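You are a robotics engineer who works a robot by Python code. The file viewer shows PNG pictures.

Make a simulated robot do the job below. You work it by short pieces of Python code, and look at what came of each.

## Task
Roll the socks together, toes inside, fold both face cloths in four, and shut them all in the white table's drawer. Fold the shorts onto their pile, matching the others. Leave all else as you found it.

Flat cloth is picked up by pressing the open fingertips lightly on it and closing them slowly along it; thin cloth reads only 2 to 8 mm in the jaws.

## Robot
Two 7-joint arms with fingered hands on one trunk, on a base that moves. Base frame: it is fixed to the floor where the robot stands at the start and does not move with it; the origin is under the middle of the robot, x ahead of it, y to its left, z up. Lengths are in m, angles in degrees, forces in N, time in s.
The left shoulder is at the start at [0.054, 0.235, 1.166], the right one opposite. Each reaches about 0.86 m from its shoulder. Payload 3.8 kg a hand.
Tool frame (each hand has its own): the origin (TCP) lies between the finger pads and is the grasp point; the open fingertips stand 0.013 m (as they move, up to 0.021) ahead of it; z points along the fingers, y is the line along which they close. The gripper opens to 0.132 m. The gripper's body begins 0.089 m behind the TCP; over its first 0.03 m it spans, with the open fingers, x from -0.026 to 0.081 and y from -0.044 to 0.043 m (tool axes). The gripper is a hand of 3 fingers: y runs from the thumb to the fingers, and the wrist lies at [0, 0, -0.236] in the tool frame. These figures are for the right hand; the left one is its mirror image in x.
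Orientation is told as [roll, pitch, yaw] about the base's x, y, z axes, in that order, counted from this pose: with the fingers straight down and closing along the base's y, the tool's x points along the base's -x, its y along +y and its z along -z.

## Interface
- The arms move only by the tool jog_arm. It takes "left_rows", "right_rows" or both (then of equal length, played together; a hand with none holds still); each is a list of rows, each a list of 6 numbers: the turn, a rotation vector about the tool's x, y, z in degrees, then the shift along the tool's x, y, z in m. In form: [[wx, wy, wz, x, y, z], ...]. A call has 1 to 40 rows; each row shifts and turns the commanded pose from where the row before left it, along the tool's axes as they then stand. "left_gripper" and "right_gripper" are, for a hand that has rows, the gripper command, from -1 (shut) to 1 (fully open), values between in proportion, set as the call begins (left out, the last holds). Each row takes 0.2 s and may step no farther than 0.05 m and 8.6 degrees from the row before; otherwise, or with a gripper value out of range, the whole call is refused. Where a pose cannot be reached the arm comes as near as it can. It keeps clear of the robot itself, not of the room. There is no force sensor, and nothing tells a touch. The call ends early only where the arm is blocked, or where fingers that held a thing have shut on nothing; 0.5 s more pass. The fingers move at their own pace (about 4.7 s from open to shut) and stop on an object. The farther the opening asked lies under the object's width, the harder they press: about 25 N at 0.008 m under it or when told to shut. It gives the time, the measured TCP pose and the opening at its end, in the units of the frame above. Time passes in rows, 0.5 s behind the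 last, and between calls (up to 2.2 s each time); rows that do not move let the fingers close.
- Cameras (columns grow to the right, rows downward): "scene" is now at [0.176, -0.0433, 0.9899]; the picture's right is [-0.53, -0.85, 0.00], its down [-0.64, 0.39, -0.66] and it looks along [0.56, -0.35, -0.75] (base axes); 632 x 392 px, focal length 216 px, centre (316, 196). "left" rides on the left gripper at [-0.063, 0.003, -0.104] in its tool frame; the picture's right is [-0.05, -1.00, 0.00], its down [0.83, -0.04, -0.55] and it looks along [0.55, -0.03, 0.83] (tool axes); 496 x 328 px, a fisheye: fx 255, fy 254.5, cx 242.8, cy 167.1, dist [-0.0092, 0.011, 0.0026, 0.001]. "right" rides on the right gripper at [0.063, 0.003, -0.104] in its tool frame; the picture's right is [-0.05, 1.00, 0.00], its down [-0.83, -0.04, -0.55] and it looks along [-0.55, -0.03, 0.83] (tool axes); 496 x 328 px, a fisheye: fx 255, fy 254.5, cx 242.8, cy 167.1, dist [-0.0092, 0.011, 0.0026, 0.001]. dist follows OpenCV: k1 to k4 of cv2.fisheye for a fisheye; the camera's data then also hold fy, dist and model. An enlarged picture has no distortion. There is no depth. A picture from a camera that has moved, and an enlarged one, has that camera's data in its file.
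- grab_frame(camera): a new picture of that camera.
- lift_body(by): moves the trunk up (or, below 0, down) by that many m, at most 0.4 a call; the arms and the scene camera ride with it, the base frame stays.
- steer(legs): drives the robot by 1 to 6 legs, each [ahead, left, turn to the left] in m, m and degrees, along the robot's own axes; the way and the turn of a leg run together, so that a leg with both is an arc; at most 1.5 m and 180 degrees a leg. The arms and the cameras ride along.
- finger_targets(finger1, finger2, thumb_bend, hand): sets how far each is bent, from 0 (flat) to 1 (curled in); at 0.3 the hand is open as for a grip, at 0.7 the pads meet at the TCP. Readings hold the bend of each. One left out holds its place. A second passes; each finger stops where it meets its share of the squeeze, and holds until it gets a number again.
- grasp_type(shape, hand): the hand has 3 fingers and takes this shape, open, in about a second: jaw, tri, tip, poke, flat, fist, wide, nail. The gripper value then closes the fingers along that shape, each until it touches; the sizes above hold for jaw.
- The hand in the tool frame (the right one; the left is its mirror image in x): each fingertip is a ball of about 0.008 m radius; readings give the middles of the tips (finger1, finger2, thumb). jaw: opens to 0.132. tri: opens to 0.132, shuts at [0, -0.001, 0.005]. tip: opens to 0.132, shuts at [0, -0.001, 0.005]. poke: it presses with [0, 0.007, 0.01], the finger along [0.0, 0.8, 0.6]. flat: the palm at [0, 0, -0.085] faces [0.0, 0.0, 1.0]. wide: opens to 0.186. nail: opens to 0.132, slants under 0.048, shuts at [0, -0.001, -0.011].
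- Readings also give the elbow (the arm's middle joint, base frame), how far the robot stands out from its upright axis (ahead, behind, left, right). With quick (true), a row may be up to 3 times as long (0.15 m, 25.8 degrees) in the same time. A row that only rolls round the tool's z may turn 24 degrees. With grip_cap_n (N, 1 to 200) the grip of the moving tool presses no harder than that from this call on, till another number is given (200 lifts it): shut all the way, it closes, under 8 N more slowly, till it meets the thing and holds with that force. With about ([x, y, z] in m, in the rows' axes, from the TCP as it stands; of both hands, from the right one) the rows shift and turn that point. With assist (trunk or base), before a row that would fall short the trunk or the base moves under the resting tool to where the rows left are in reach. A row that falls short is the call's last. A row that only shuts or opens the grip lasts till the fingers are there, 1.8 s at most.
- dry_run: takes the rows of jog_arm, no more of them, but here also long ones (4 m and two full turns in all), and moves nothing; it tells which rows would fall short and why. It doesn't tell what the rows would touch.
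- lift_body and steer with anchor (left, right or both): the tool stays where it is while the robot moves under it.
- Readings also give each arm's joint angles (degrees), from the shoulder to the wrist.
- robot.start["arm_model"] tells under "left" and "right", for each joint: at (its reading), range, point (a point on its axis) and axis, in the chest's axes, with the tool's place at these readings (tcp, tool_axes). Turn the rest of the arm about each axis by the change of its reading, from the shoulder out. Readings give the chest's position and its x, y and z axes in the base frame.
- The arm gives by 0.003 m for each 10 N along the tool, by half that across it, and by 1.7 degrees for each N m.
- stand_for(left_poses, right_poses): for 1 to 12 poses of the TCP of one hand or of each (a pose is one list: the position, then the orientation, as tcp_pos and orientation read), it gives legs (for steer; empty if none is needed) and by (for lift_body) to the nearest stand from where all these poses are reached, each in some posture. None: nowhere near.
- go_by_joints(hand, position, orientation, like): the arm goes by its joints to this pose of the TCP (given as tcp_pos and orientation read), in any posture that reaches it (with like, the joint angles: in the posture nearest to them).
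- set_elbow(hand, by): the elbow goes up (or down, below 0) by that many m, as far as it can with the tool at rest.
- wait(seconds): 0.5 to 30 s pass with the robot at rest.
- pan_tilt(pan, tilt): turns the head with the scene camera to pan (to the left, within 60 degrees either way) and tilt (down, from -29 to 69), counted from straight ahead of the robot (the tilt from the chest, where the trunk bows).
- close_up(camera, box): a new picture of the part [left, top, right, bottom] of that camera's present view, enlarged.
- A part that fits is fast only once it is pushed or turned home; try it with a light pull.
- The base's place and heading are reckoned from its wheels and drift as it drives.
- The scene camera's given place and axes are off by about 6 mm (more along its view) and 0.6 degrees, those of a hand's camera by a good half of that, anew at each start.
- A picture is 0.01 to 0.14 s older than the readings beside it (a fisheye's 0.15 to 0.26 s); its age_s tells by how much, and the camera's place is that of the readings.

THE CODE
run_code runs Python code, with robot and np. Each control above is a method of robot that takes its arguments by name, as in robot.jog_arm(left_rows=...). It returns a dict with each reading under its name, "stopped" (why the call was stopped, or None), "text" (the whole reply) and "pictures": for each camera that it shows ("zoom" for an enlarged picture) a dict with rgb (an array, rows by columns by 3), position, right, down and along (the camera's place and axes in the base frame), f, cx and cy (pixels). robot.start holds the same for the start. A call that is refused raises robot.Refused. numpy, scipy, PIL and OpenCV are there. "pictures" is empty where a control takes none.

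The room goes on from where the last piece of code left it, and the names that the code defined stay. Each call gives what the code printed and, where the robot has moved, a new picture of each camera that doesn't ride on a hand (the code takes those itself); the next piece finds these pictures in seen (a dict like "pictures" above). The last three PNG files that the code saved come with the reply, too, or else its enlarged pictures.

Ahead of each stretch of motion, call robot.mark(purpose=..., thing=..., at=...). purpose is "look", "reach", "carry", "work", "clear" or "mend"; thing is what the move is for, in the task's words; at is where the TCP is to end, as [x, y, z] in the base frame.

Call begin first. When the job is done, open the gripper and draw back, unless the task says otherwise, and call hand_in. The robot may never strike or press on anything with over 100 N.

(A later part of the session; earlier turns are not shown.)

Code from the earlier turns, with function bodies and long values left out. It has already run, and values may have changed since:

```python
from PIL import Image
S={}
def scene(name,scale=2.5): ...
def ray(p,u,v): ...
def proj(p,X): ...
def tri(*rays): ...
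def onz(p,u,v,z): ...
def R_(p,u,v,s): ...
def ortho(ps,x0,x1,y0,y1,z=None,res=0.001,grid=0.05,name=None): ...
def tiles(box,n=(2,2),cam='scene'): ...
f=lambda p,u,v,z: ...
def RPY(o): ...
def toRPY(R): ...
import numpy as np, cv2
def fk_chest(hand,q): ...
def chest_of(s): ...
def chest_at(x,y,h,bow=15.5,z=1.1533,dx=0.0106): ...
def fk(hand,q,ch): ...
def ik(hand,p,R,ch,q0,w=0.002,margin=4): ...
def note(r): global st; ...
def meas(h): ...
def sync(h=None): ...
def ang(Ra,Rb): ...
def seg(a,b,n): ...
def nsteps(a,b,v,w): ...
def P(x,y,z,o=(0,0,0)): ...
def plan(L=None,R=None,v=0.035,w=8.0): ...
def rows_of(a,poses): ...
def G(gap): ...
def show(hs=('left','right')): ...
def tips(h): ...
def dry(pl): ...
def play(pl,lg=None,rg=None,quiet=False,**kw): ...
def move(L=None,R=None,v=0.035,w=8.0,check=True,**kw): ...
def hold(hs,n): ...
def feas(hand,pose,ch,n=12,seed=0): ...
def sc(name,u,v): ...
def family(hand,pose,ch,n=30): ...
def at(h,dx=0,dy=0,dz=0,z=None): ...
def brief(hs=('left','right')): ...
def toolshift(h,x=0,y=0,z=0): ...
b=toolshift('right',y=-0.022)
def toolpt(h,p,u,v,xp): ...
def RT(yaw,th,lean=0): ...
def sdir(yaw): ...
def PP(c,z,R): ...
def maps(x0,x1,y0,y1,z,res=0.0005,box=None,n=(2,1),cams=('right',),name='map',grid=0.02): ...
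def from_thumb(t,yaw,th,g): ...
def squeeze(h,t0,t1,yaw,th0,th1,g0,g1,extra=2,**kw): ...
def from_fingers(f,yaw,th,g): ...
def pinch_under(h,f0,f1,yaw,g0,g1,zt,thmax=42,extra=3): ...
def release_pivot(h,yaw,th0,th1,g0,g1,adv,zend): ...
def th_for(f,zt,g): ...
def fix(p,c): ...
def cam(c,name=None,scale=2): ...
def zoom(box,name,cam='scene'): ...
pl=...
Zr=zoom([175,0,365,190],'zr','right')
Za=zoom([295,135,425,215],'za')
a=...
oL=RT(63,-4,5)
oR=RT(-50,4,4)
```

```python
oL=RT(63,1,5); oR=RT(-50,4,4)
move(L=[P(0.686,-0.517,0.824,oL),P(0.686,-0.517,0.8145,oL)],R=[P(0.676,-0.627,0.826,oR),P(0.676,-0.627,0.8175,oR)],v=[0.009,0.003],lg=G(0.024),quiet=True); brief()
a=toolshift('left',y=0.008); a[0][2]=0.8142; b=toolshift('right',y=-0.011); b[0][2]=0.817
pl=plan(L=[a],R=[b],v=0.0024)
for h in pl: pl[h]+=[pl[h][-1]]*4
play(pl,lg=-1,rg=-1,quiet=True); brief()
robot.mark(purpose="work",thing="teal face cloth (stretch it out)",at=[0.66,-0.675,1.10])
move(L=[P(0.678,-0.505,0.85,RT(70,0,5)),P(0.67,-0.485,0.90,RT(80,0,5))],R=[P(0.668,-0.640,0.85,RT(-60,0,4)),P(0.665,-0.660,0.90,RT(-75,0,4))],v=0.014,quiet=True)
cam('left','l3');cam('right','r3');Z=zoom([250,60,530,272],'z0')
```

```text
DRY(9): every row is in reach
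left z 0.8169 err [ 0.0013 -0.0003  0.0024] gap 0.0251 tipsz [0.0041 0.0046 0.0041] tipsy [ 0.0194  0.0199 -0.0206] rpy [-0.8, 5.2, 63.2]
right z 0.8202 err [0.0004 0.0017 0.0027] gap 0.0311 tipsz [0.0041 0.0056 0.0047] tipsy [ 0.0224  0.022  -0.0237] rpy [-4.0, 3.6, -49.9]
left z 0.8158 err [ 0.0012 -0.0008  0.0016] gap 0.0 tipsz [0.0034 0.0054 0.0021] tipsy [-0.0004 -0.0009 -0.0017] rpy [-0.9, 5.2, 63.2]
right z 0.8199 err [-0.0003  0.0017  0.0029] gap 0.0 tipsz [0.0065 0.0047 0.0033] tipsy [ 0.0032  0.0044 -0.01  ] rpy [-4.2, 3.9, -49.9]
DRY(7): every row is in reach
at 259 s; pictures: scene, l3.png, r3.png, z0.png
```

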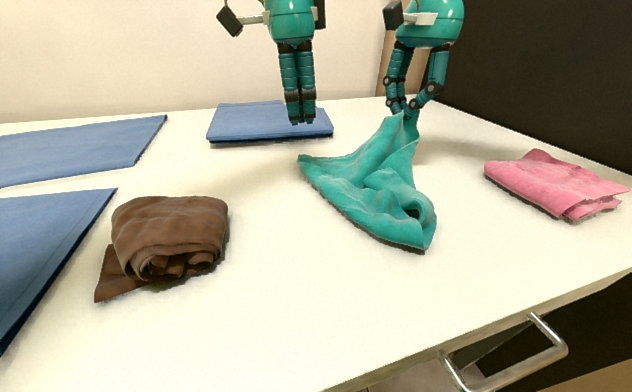

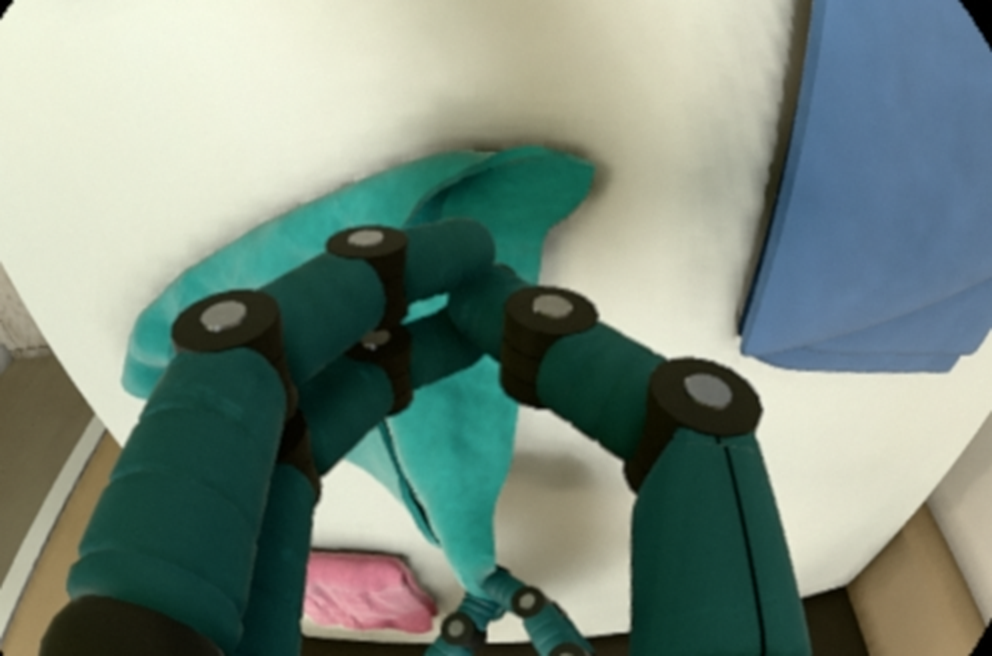

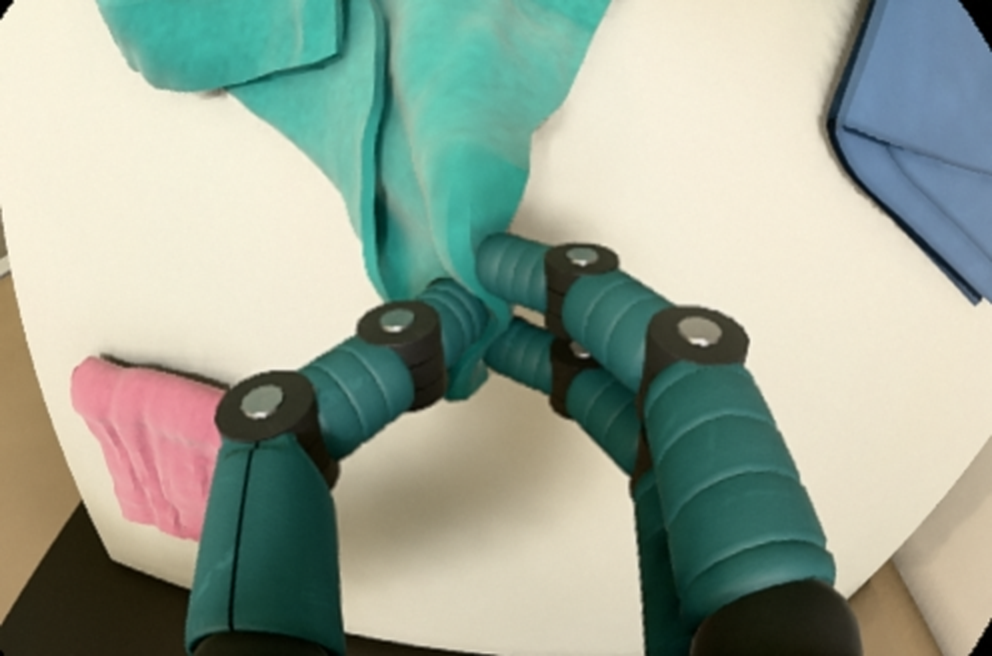

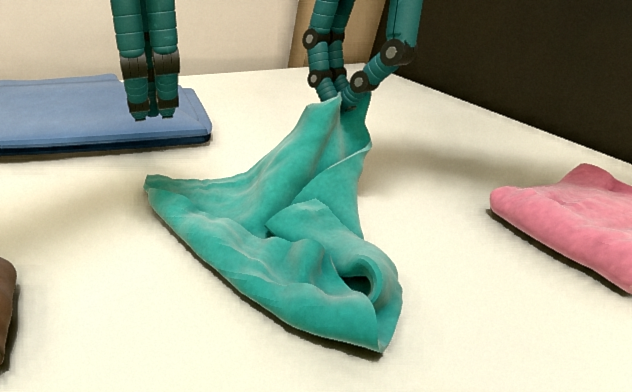

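```python
maps(0.60,0.76,-0.62,-0.44,0.808,res=0.0003,cams=('left',))
l3=S['l3']
print('C4',tri(R_(l3,594,168,2),ray(Z,148,176)))
print('edge',onz(l3,547/2,240/2,0.808),onz(l3,540/2,280/2,0.808))
```

```text
C4 (array([ 0.7165, -0.4865,  0.8124]), [0.0006, 0.0006])
edge [ 0.6964 -0.5202  0.808 ] [ 0.692  -0.5401  0.808 ]
at 259 s; pictures: map.png
```

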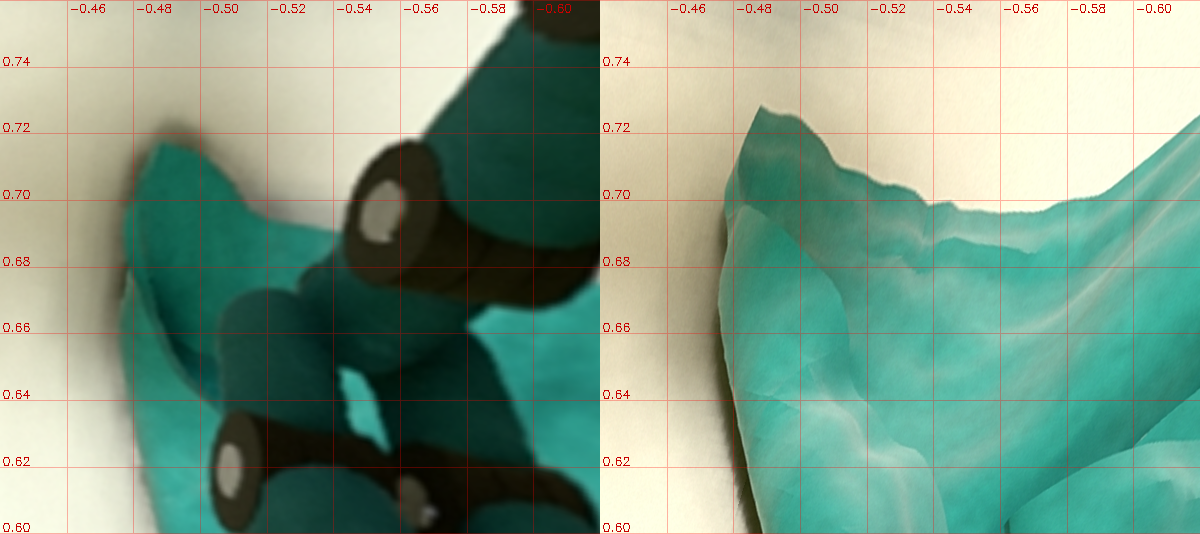

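```python
robot.mark(purpose="mend",thing="teal face cloth (left corner)",at=[0.68,-0.519,0.815])
r=note(robot.steer(legs=[[0.05,0,0]],anchor='right')); sync(); show()
oL=RT(75,-4,2)
move(L=[P(0.6795,-0.519,0.848,oL)],v=0.007,lg=G(0.036),quiet=True)
cam('left','l3')
maps(0.60,0.76,-0.62,-0.44,0.808,res=0.0003,cams=('left',)); print(tips('left'))
```

```text
left tcp [ 0.72   -0.4849  0.8996] rpy [0.1, 5.0, 79.9] err [0. 0. 0.] 0.0 gap 0.0 bend [0.71, 0.71, 0.71] q [116.2, 15.8, -97.2, 60.5, -66.4, 70.1, 53.3] elb [0.574, -0.2161, 1.2069]
right tcp [ 0.6644 -0.6587  0.9008] rpy [-0.1, 3.8, -74.9] err [0. 0. 0.] 0.0 gap 0.0 bend [0.72, 0.72, 0.7] q [104.5, 80.5, -97.5, 108.5, 102.0, -68.1, 31.1] elb [0.4583, -0.861, 1.2341]
t 261.3 base [0.21, -0.3764, 0.4] out [0.57, 0.28, 0.31, 0.56] chest [0.2181, -0.376, 1.152] stopped None
DRY(11): every row is in reach
[[ 0.6576 -0.5004  0.844 ]
 [ 0.6522 -0.5241  0.8443]
 [ 0.7065 -0.526   0.8425]]
at 265 s; pictures: scene, l3.png, map.png
```

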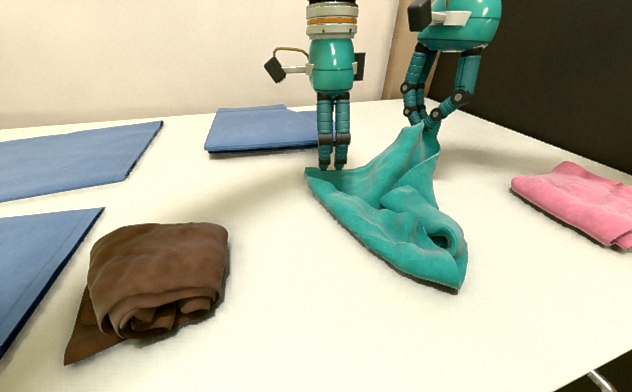

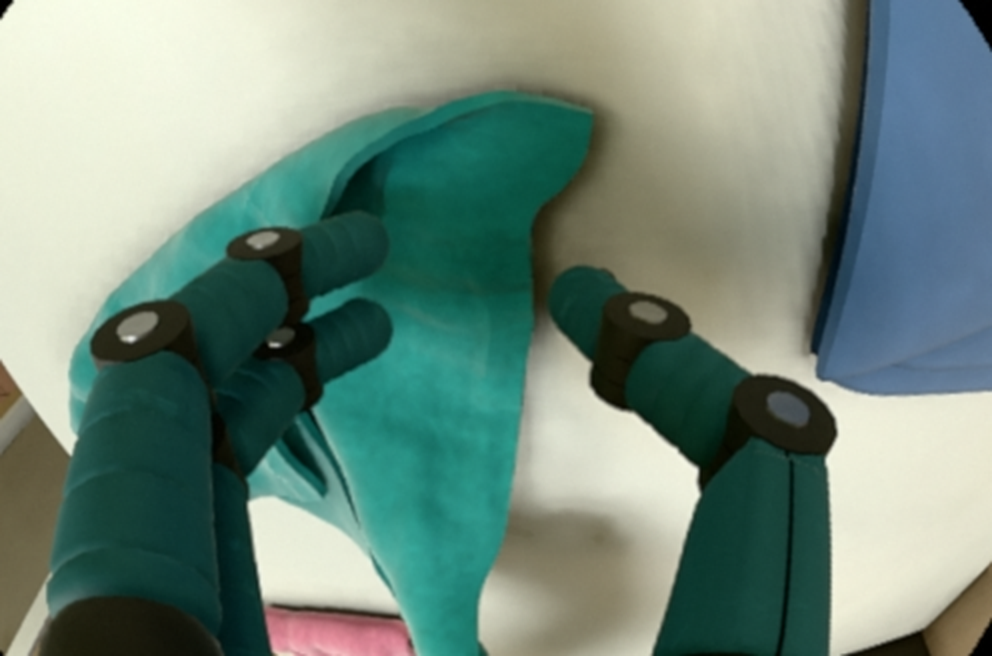

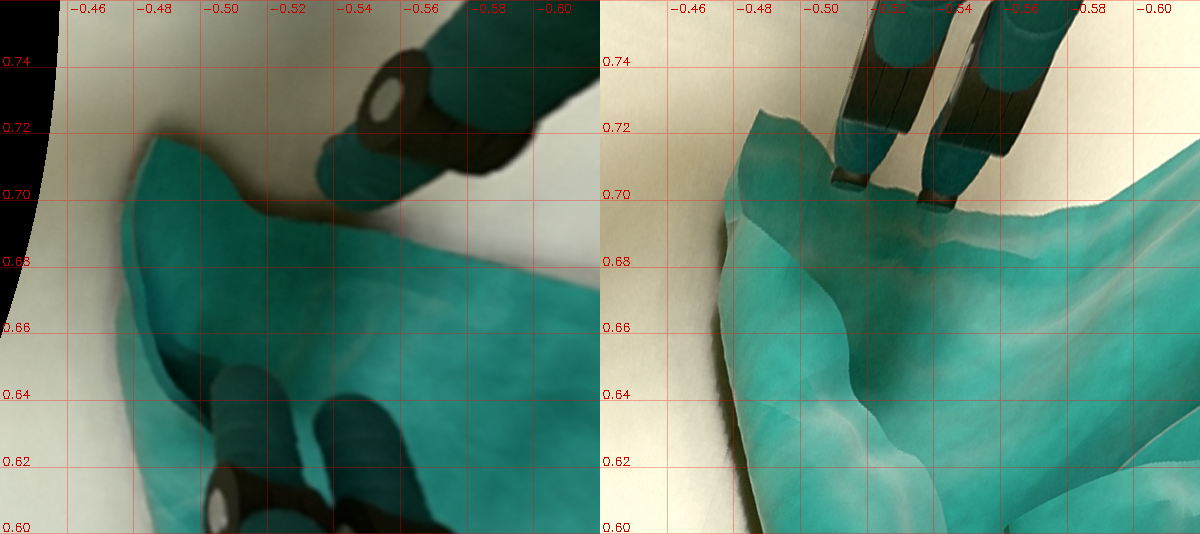

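```python
move(L=[P(0.679,-0.519,0.823,oL),P(0.679,-0.519,0.8135,oL)],v=[0.009,0.003],quiet=True); brief(('left',))
a=toolshift('left',y=0.013); a[0][2]=0.8135
pl=plan(L=[a],v=0.0024); pl['left']+=[pl['left'][-1]]*4
play(pl,lg=-1,quiet=True); brief(('left',))
robot.mark(purpose="work",thing="teal face cloth (stretch it out)",at=[0.66,-0.665,1.10])
move(L=[P(0.666,-0.51,0.85,RT(80,0)),P(0.665,-0.485,0.90,RT(88,0))],v=0.014,quiet=True)
cam('left','l3');Z=zoom([250,60,560,300],'z0')
```

```text
DRY(7): every row is in reach
left z 0.8160 err [ 0.0011 -0.0009  0.0025] gap 0.0362 tipsz [0.0048 0.0064 0.0041] tipsy [ 0.0265  0.0258 -0.0271] rpy [3.9, 1.8, 75.1]
left z 0.8161 err [ 0.     -0.0016  0.0026] gap 0.0019 tipsz [0.0047 0.0048 0.0037] tipsy [ 0.0086  0.0051 -0.0099] rpy [4.0, 1.9, 75.2]
DRY(7): every row is in reach
at 271 s; pictures: scene, l3.png, z0.png
```

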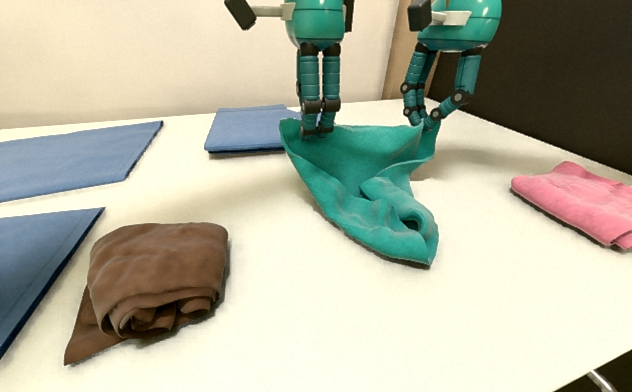

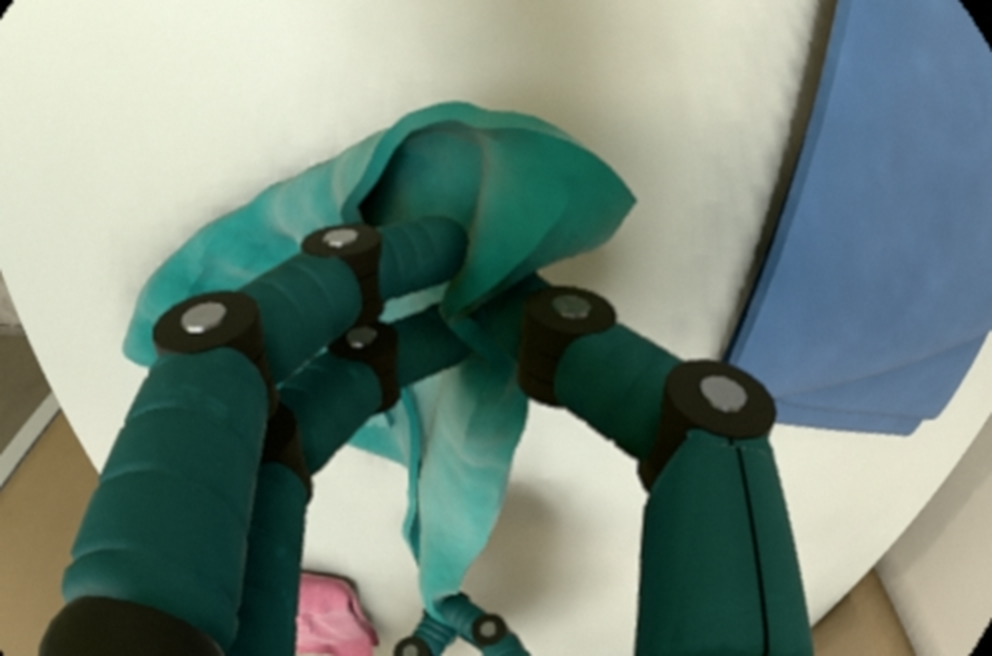

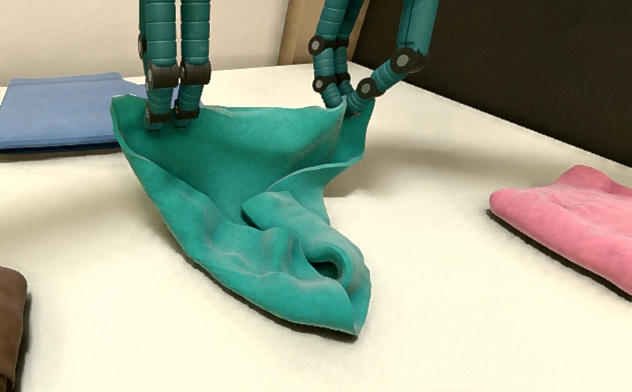

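```python
move(L=[P(0.63,-0.466,1.0,RT(90,0)),P(0.60,-0.465,1.11,RT(90,0))],R=[P(0.63,-0.660,1.0,RT(-88,0)),P(0.60,-0.662,1.11,RT(-90,0))],v=0.025)
r=note(robot.pan_tilt(pan=-20,tilt=24))
cam('left','l3');Z=zoom([200,0,520,320],'z0')
```

```text
DRY(10): every row is in reach
left tcp [ 0.5992 -0.467   1.1109] rpy [0.2, 0.1, 89.7] err [-0.0008 -0.002   0.0009] 0.4 gap 0.0014 bend [0.7, 0.71, 0.69] q [139.6, 29.4, -88.8, 84.0, -53.7, 84.7, 79.7] elb [0.5251, -0.1771, 1.357]
right tcp [ 0.599  -0.6602  1.1105] rpy [-0.1, 0.5, -90.0] err [-0.001   0.0018  0.0005] 0.5 gap 0.0 bend [0.72, 0.72, 0.7] q [127.5, 91.2, -87.4, 115.1, 117.9, -96.1, 51.3] elb [0.3951, -0.875, 1.3]
t 273.0 base [0.21, -0.3765, 0.4] out [0.45, 0.28, 0.3, 0.57] chest [0.2178, -0.376, 1.1521] stopped None
at 275 s; pictures: scene, l3.png, z0.png
```

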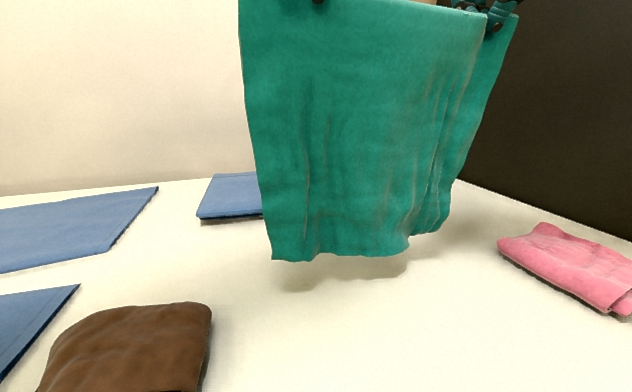

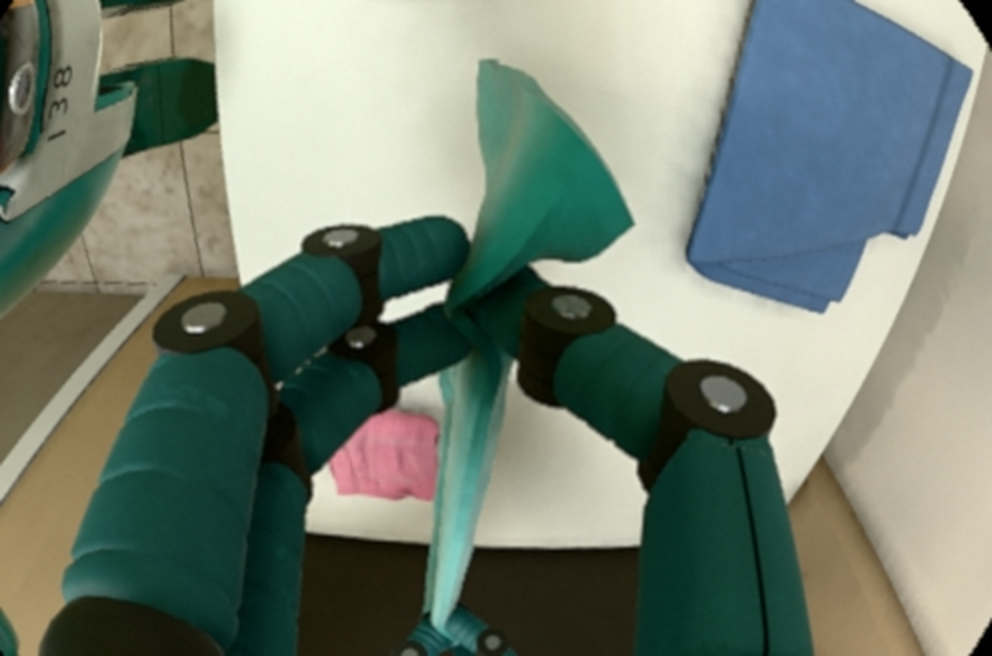

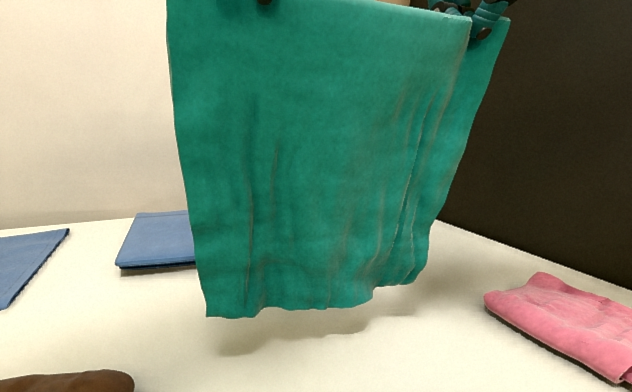

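```python
robot.mark(purpose="work",thing="teal face cloth (first fold)",at=[0.535,-0.66,0.835])
W=[(0.53,1.095,0),(0.515,1.066,0),(0.56,1.03,0),(0.635,0.97,0),(0.70,0.915,0)]
move(L=[P(x,-0.467,z-0.003,RT(90,0)) for x,z,t in W],R=[P(x,-0.660,z,RT(-90,0,6)) for x,z,t in W],v=0.02)
r=note(robot.pan_tilt(pan=-20,tilt=40))
cam('left','l3');cam('right','r3')
maps(0.44,0.76,-0.76,-0.38,0.808,res=0.0006,cams=('left','right'))
```

```text
DRY(19): every row is in reach
left tcp [ 0.6997 -0.4682  0.9129] rpy [0.5, 0.1, 89.8] err [-0.0003 -0.0012  0.0009] 0.5 gap 0.0014 bend [0.7, 0.71, 0.69] q [120.1, 17.8, -100.0, 67.6, -65.8, 71.5, 68.1] elb [0.571, -0.212, 1.2318]
right tcp [ 0.7    -0.6581  0.9164] rpy [0.0, 6.2, -90.1] err [0.     0.0019 0.0014] 0.2 gap 0.0 bend [0.72, 0.72, 0.7] q [106.3, 78.1, -98.0, 100.5, 106.8, -67.8, 40.1] elb [0.4679, -0.852, 1.238]
t 279.5 base [0.2101, -0.3765, 0.4] out [0.55, 0.28, 0.31, 0.56] chest [0.218, -0.376, 1.1525] stopped None
at 281 s; pictures: scene, l3.png, r3.png, map.png
```

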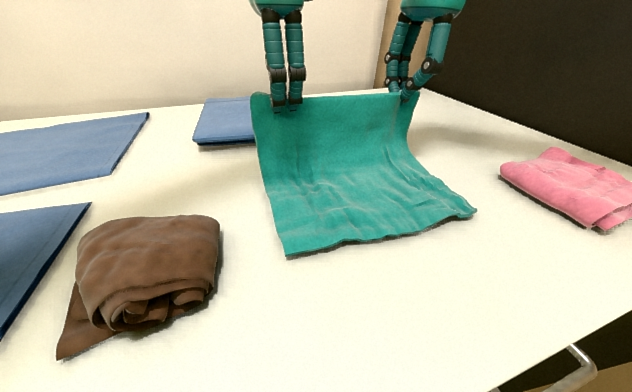

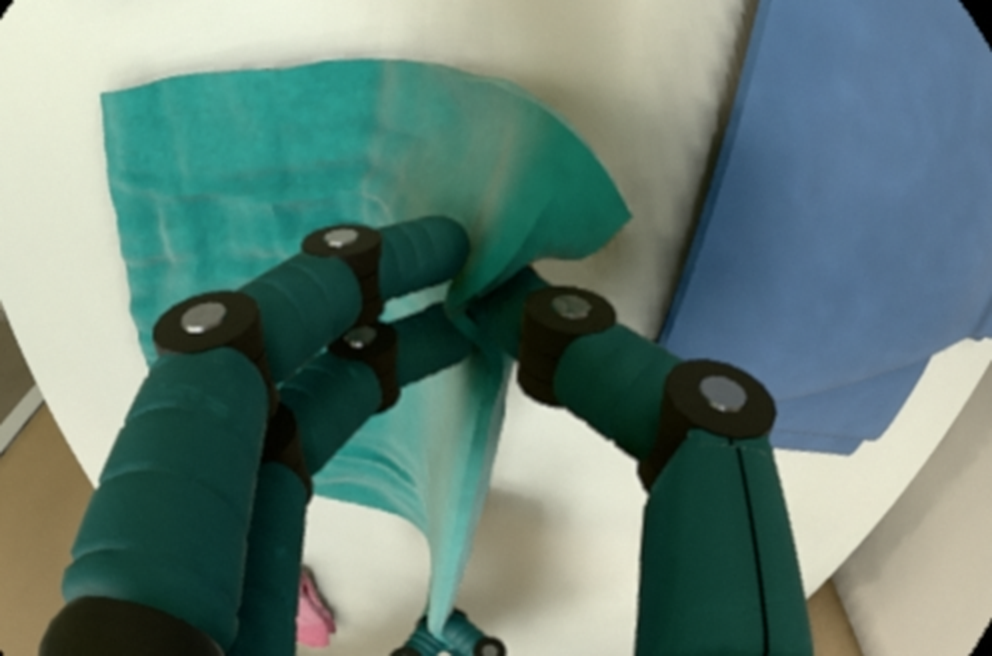

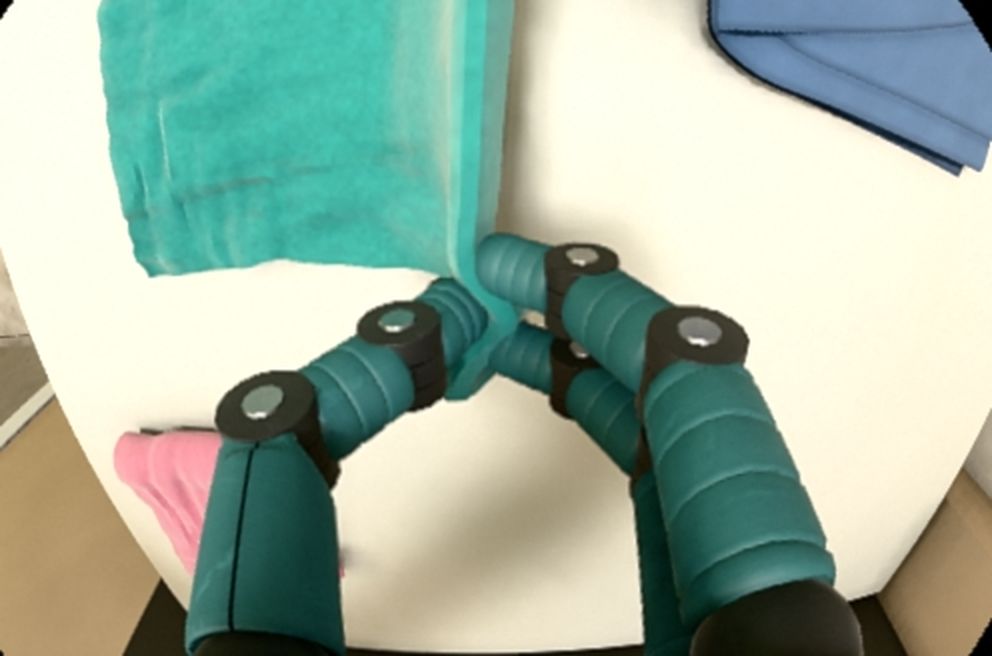

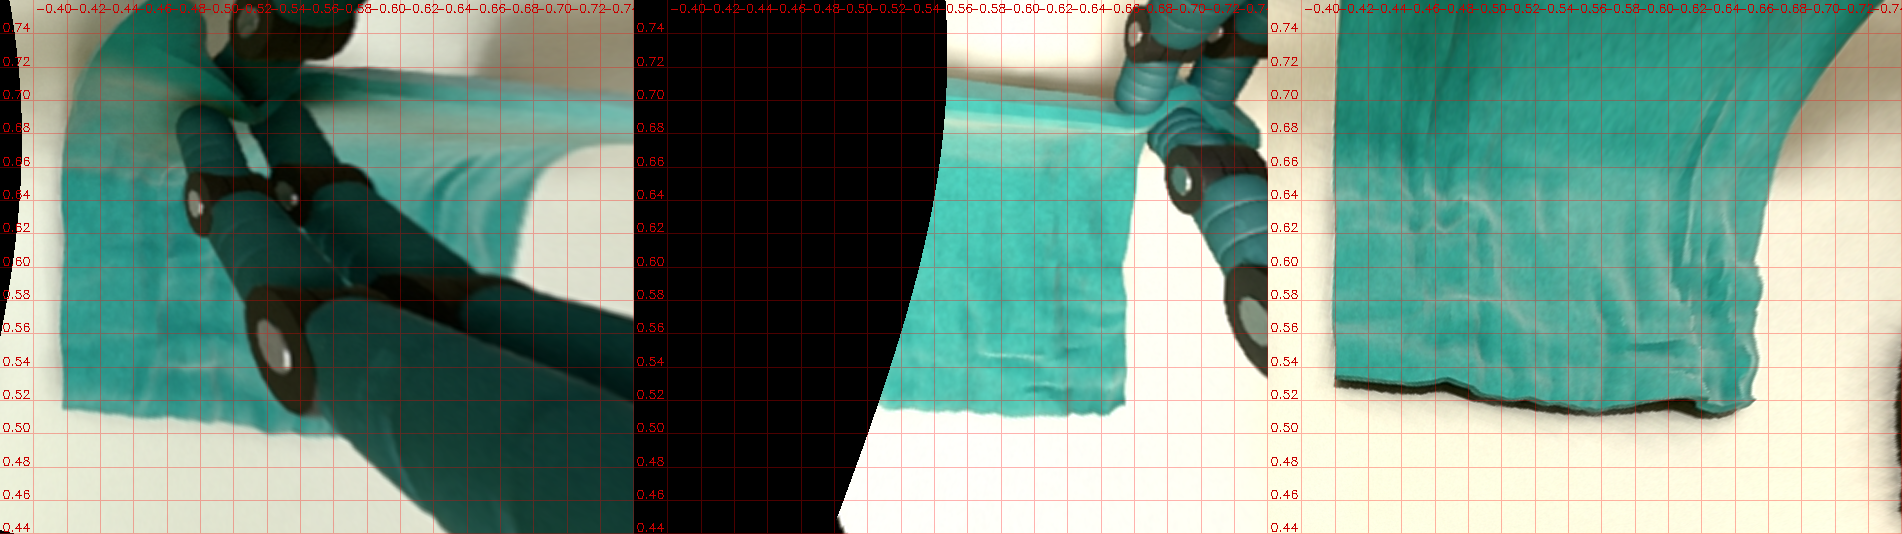

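```python
W=[(0.655,0.918,4,8),(0.605,0.895,12,14),(0.565,0.858,21,18),(0.546,0.832,24,20)]
move(L=[P(x+0.014,-0.462,z-0.003,RT(90,t)) for x,z,t,l in W],R=[P(x,-0.654,z+0.002,RT(-90,-t,l)) for x,z,t,l in W],v=[0.018,0.018,0.016,0.009]); brief()
cam('left','l3');cam('right','r3')
print('fold L',tips('left')[2])
maps(0.46,0.72,-0.74,-0.38,0.810,res=0.0006,cams=('left','right'))
```

```text
DRY(15): every row is in reach
left tcp [ 0.5602 -0.4629  0.8298] rpy [-23.6, 0.0, 90.0] err [ 0.0002 -0.0009  0.0008] 0.4 gap 0.0011 bend [0.71, 0.71, 0.69] q [131.7, 7.5, -114.5, 110.7, -106.5, 55.4, 136.8] elb [0.5379, -0.2781, 1.2701]
right tcp [ 0.5463 -0.6534  0.8347] rpy [23.7, 20.0, -90.3] err [0.0003 0.0006 0.0007] 0.3 gap 0.0 bend [0.72, 0.72, 0.69] q [79.8, 104.5, -104.0, 143.7, 35.9, -28.8, 90.2] elb [0.325, -0.924, 1.224]
t 284.1 base [0.2101, -0.3764, 0.4] out [0.41, 0.28, 0.31, 0.62] chest [0.2177, -0.3759, 1.1526] stopped None
left z 0.8298 err [ 0.0002 -0.0009  0.0008] gap 0.0011 tipsz [0.0039 0.0055 0.0038] tipsy [ 0.007   0.005  -0.0089] rpy [-23.6, 0.0, 90.0]
right z 0.8347 err [0.0003 0.0006 0.0007] gap 0.0 tipsz [0.0065 0.0047 0.0042] tipsy [ 0.0032  0.0044 -0.009 ] rpy [23.7, 20.0, -90.3]
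fold L [ 0.5699 -0.463   0.8299]
at 284 s; pictures: scene, l3.png, r3.png, map.png
```

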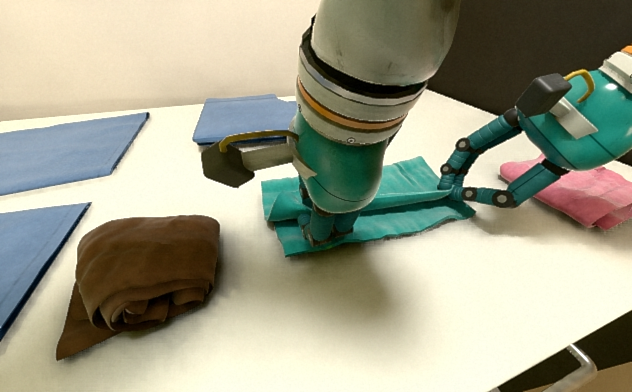

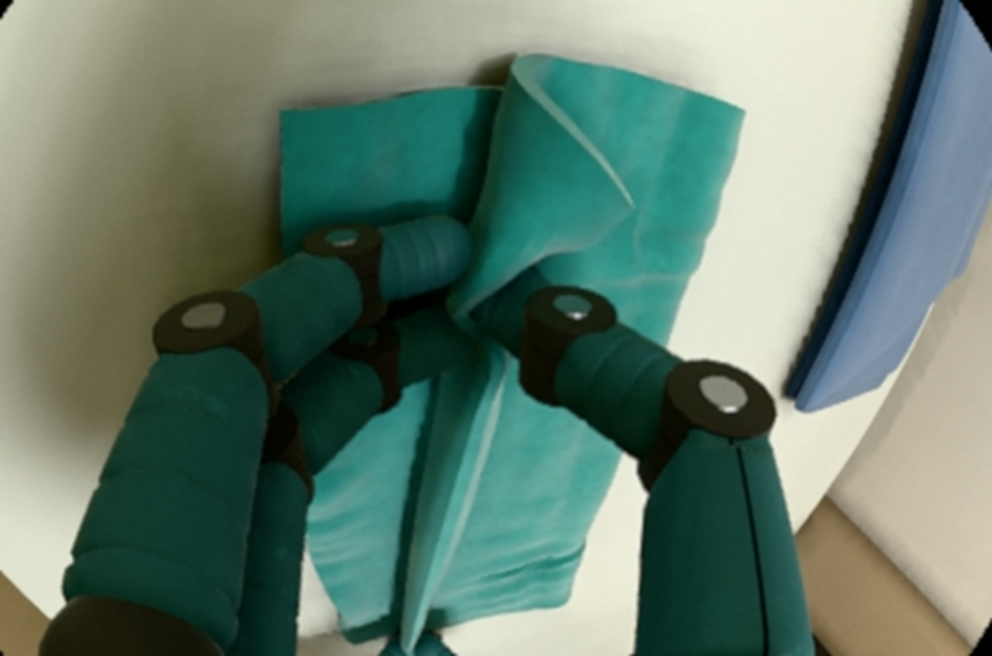

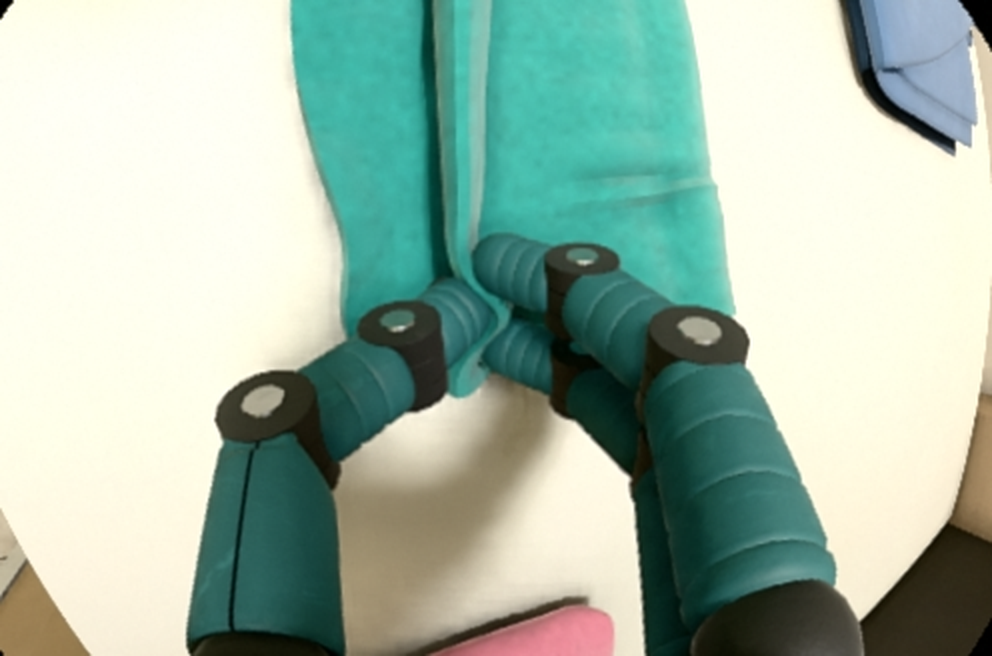

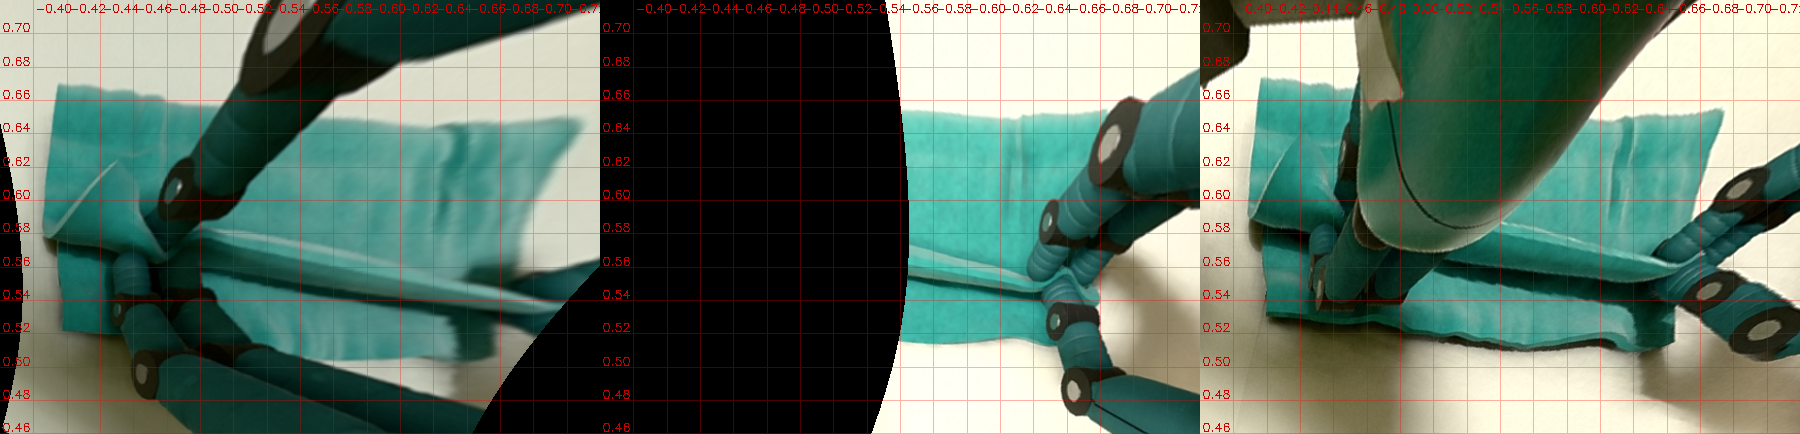

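```python
robot.mark(purpose="clear",thing="teal face cloth",at=[0.56,-0.654,0.88])
pl=plan(L=[P(0.552,-0.462,0.838,RT(90,16)),P(0.55,-0.455,0.88,RT(90,5))],R=[P(0.544,-0.654,0.842,RT(-90,-16,20)),P(0.56,-0.654,0.88,RT(-90,-5,16))],v=[0.0016,0.012])
dry(pl); play(pl,lg=G(0.04),rg=G(0.04),quiet=True)
cam('left','l3');cam('right','r3');Z=zoom([230,110,530,296],'z')
```

```text
DRY(12): every row is in reach
at 287 s; pictures: scene, l3.png, r3.png, z.png
```

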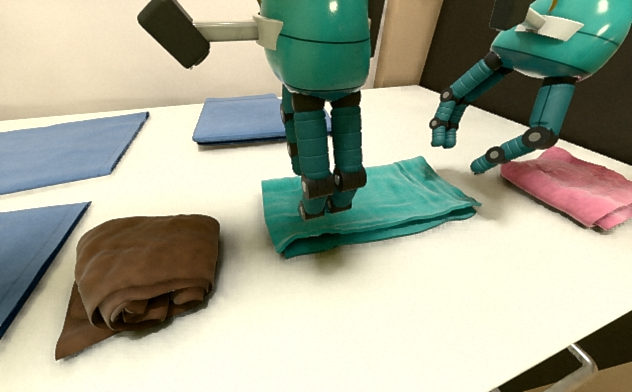

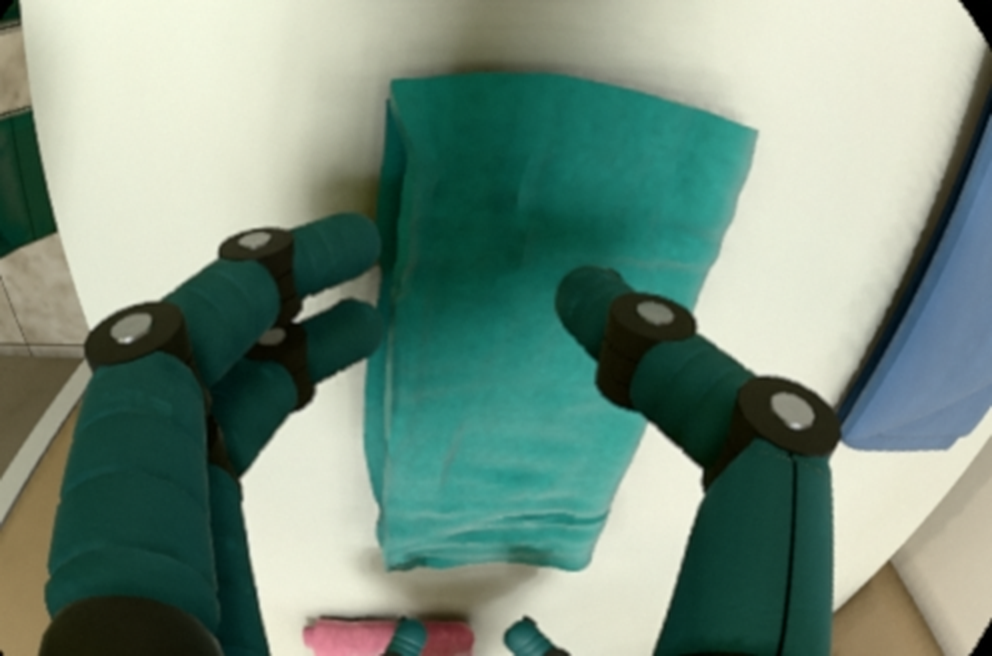

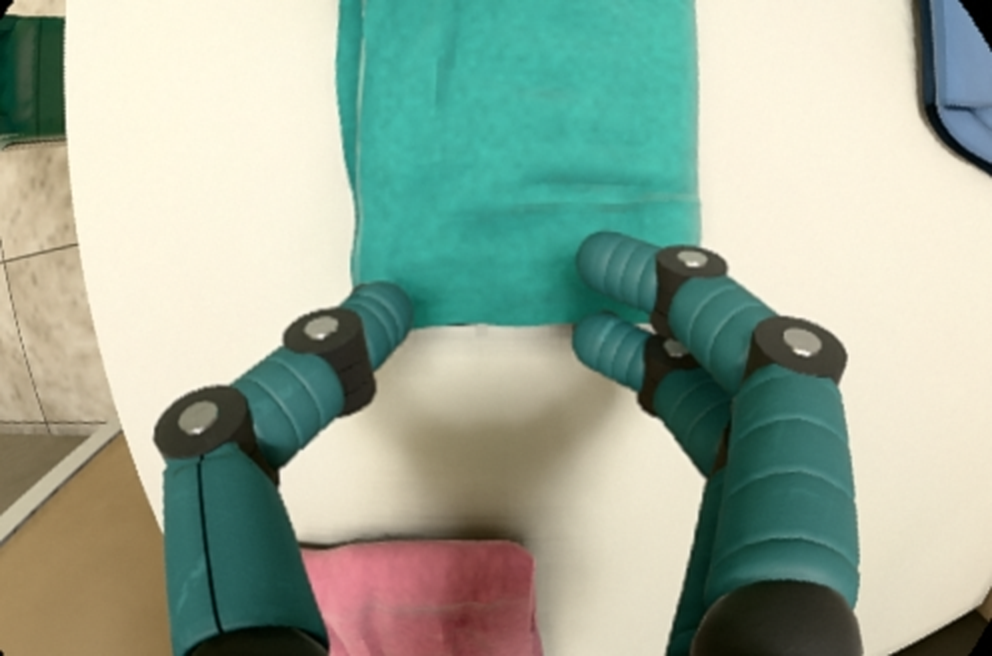

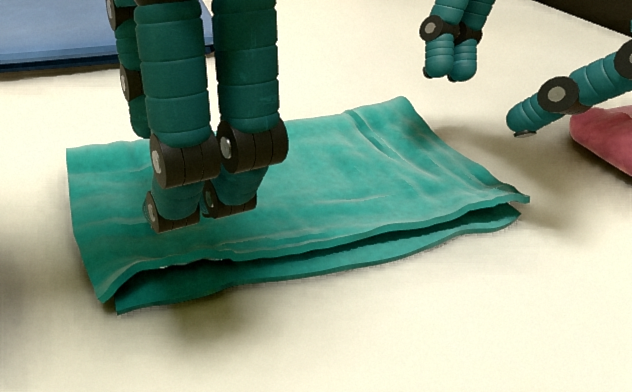

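```python
robot.mark(purpose="reach",thing="teal face cloth (second fold)",at=[0.597,-0.428,0.82])
move(L=[P(0.57,-0.30,0.93,RT(60,0)),P(0.58,-0.20,0.93,RT(35,0)),P(0.58,-0.19,0.93,RT(20,0))],R=[P(0.585,-0.60,0.88,RT(-55,0,5)),P(0.595,-0.48,0.87,RT(-18,3)),P(0.597,-0.428,0.848,RT(-4,6))],v=0.03,w=8,rg=G(0.034))
cam('right','r3')
maps(0.48,0.72,-0.72,-0.36,0.810,res=0.0005,cams=('right',))
```

```text
DRY(13): every row is in reach
left tcp [ 0.5795 -0.1897  0.9303] rpy [0.0, -0.2, 20.1] err [-0.0005  0.0003  0.0003] 0.2 gap 0.0397 bend [0.58, 0.58, 0.58] q [123.8, 71.8, -109.6, 128.9, -80.1, 64.1, 5.1] elb [0.481, 0.0631, 1.292]
right tcp [ 0.597  -0.4275  0.8485] rpy [-6.2, 0.0, -4.1] err [0.     0.0005 0.0005] 0.2 gap 0.0321 bend [0.6, 0.6, 0.6] q [110.3, 40.0, -99.5, 110.4, 92.0, -70.9, 5.9] elb [0.579, -0.6731, 1.2099]
t 289.9 base [0.2101, -0.3764, 0.4] out [0.46, 0.28, 0.52, 0.36] chest [0.2181, -0.3754, 1.1519] stopped None
at 290 s; pictures: scene, r3.png, map.png
```

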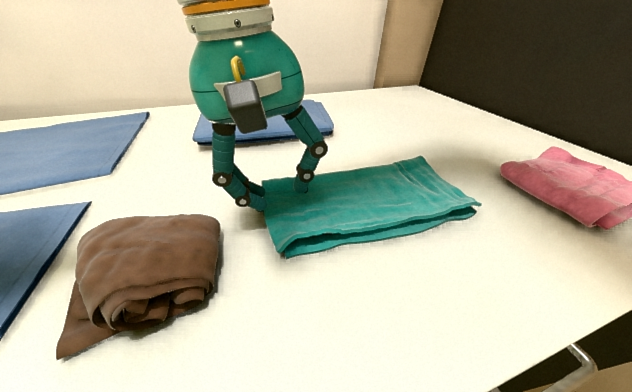

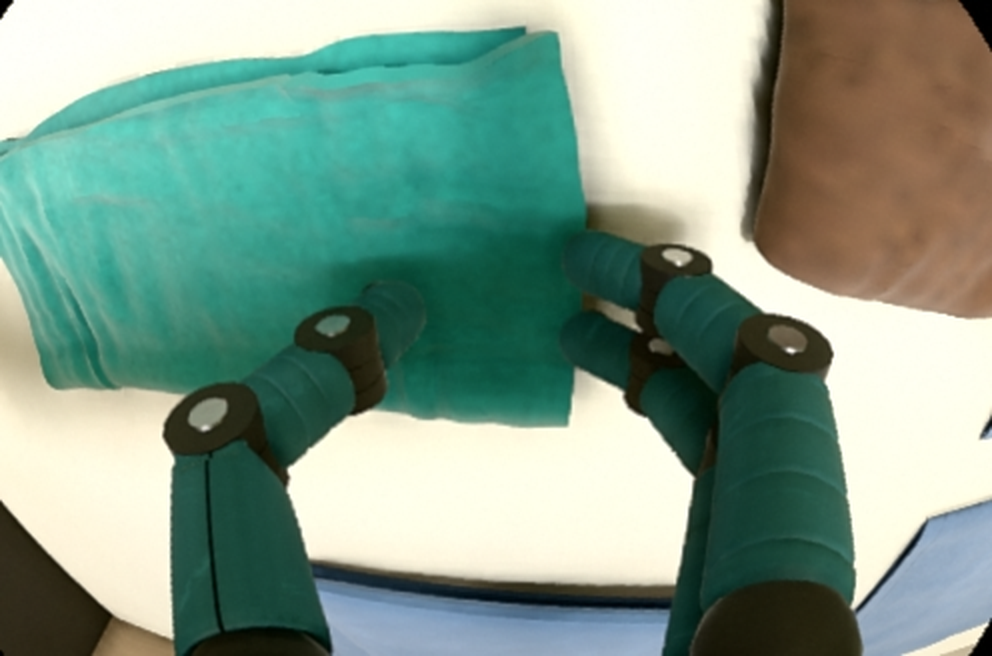

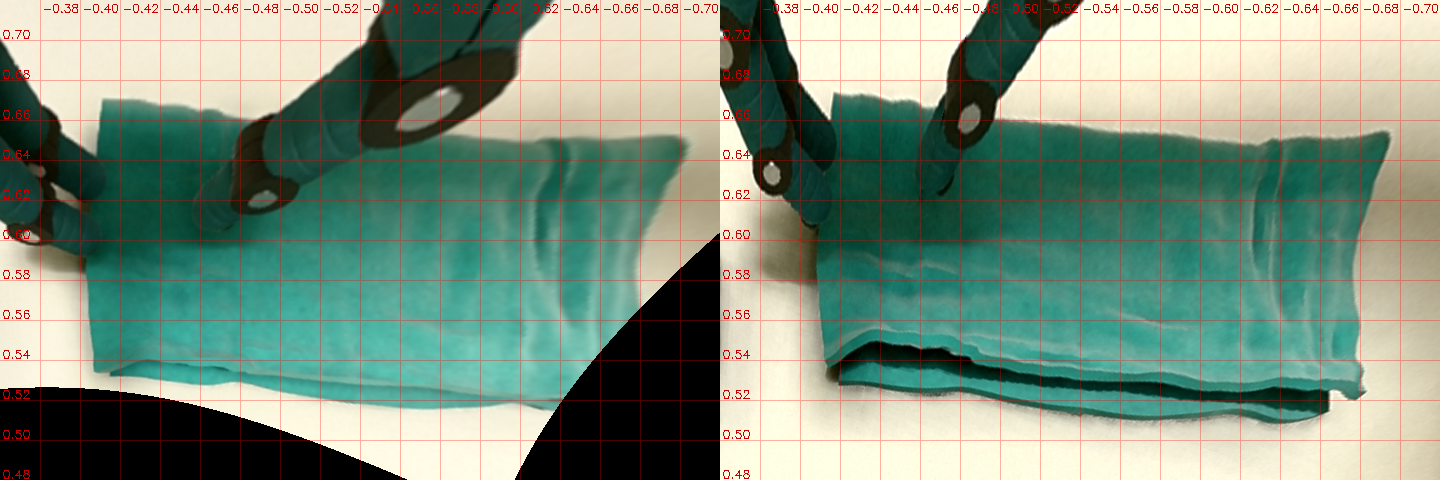

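```python
o=RT(-4,7)
move(R=[P(0.601,-0.4225,0.826,o),P(0.601,-0.4225,0.8176,o)],v=[0.008,0.003],rg=G(0.043),quiet=True); brief(('right',))
pl=plan(R=[P(0.600,-0.439,0.8170,o)],v=0.0024); pl['right']+=[pl['right'][-1]]*4
play(pl,rg=-1,quiet=True); brief(('right',))
robot.mark(purpose="work",thing="teal face cloth (second fold)",at=[0.584,-0.639,0.84])
move(R=[P(0.599,-0.452,0.850,RT(-4,4)),P(0.596,-0.490,0.885,RT(-4,-5))],v=0.016,quiet=True)
cam('right','r3');Z=zoom([230,80,530,266],'z')
```

```text
DRY(6): every row is in reach
right z 0.8209 err [-0.0003  0.0013  0.0033] gap 0.0427 tipsz [0.0055 0.0043 0.0051] tipsy [ 0.0295  0.0289 -0.0314] rpy [-6.6, 0.1, -3.7]
right z 0.8196 err [-0.0001  0.001   0.0026] gap 0.0016 tipsz [0.0064 0.0069 0.0035] tipsy [ 0.0077  0.0068 -0.014 ] rpy [-7.1, 0.1, -3.7]
DRY(7): every row is in reach
at 296 s; pictures: scene, r3.png, z.png
```

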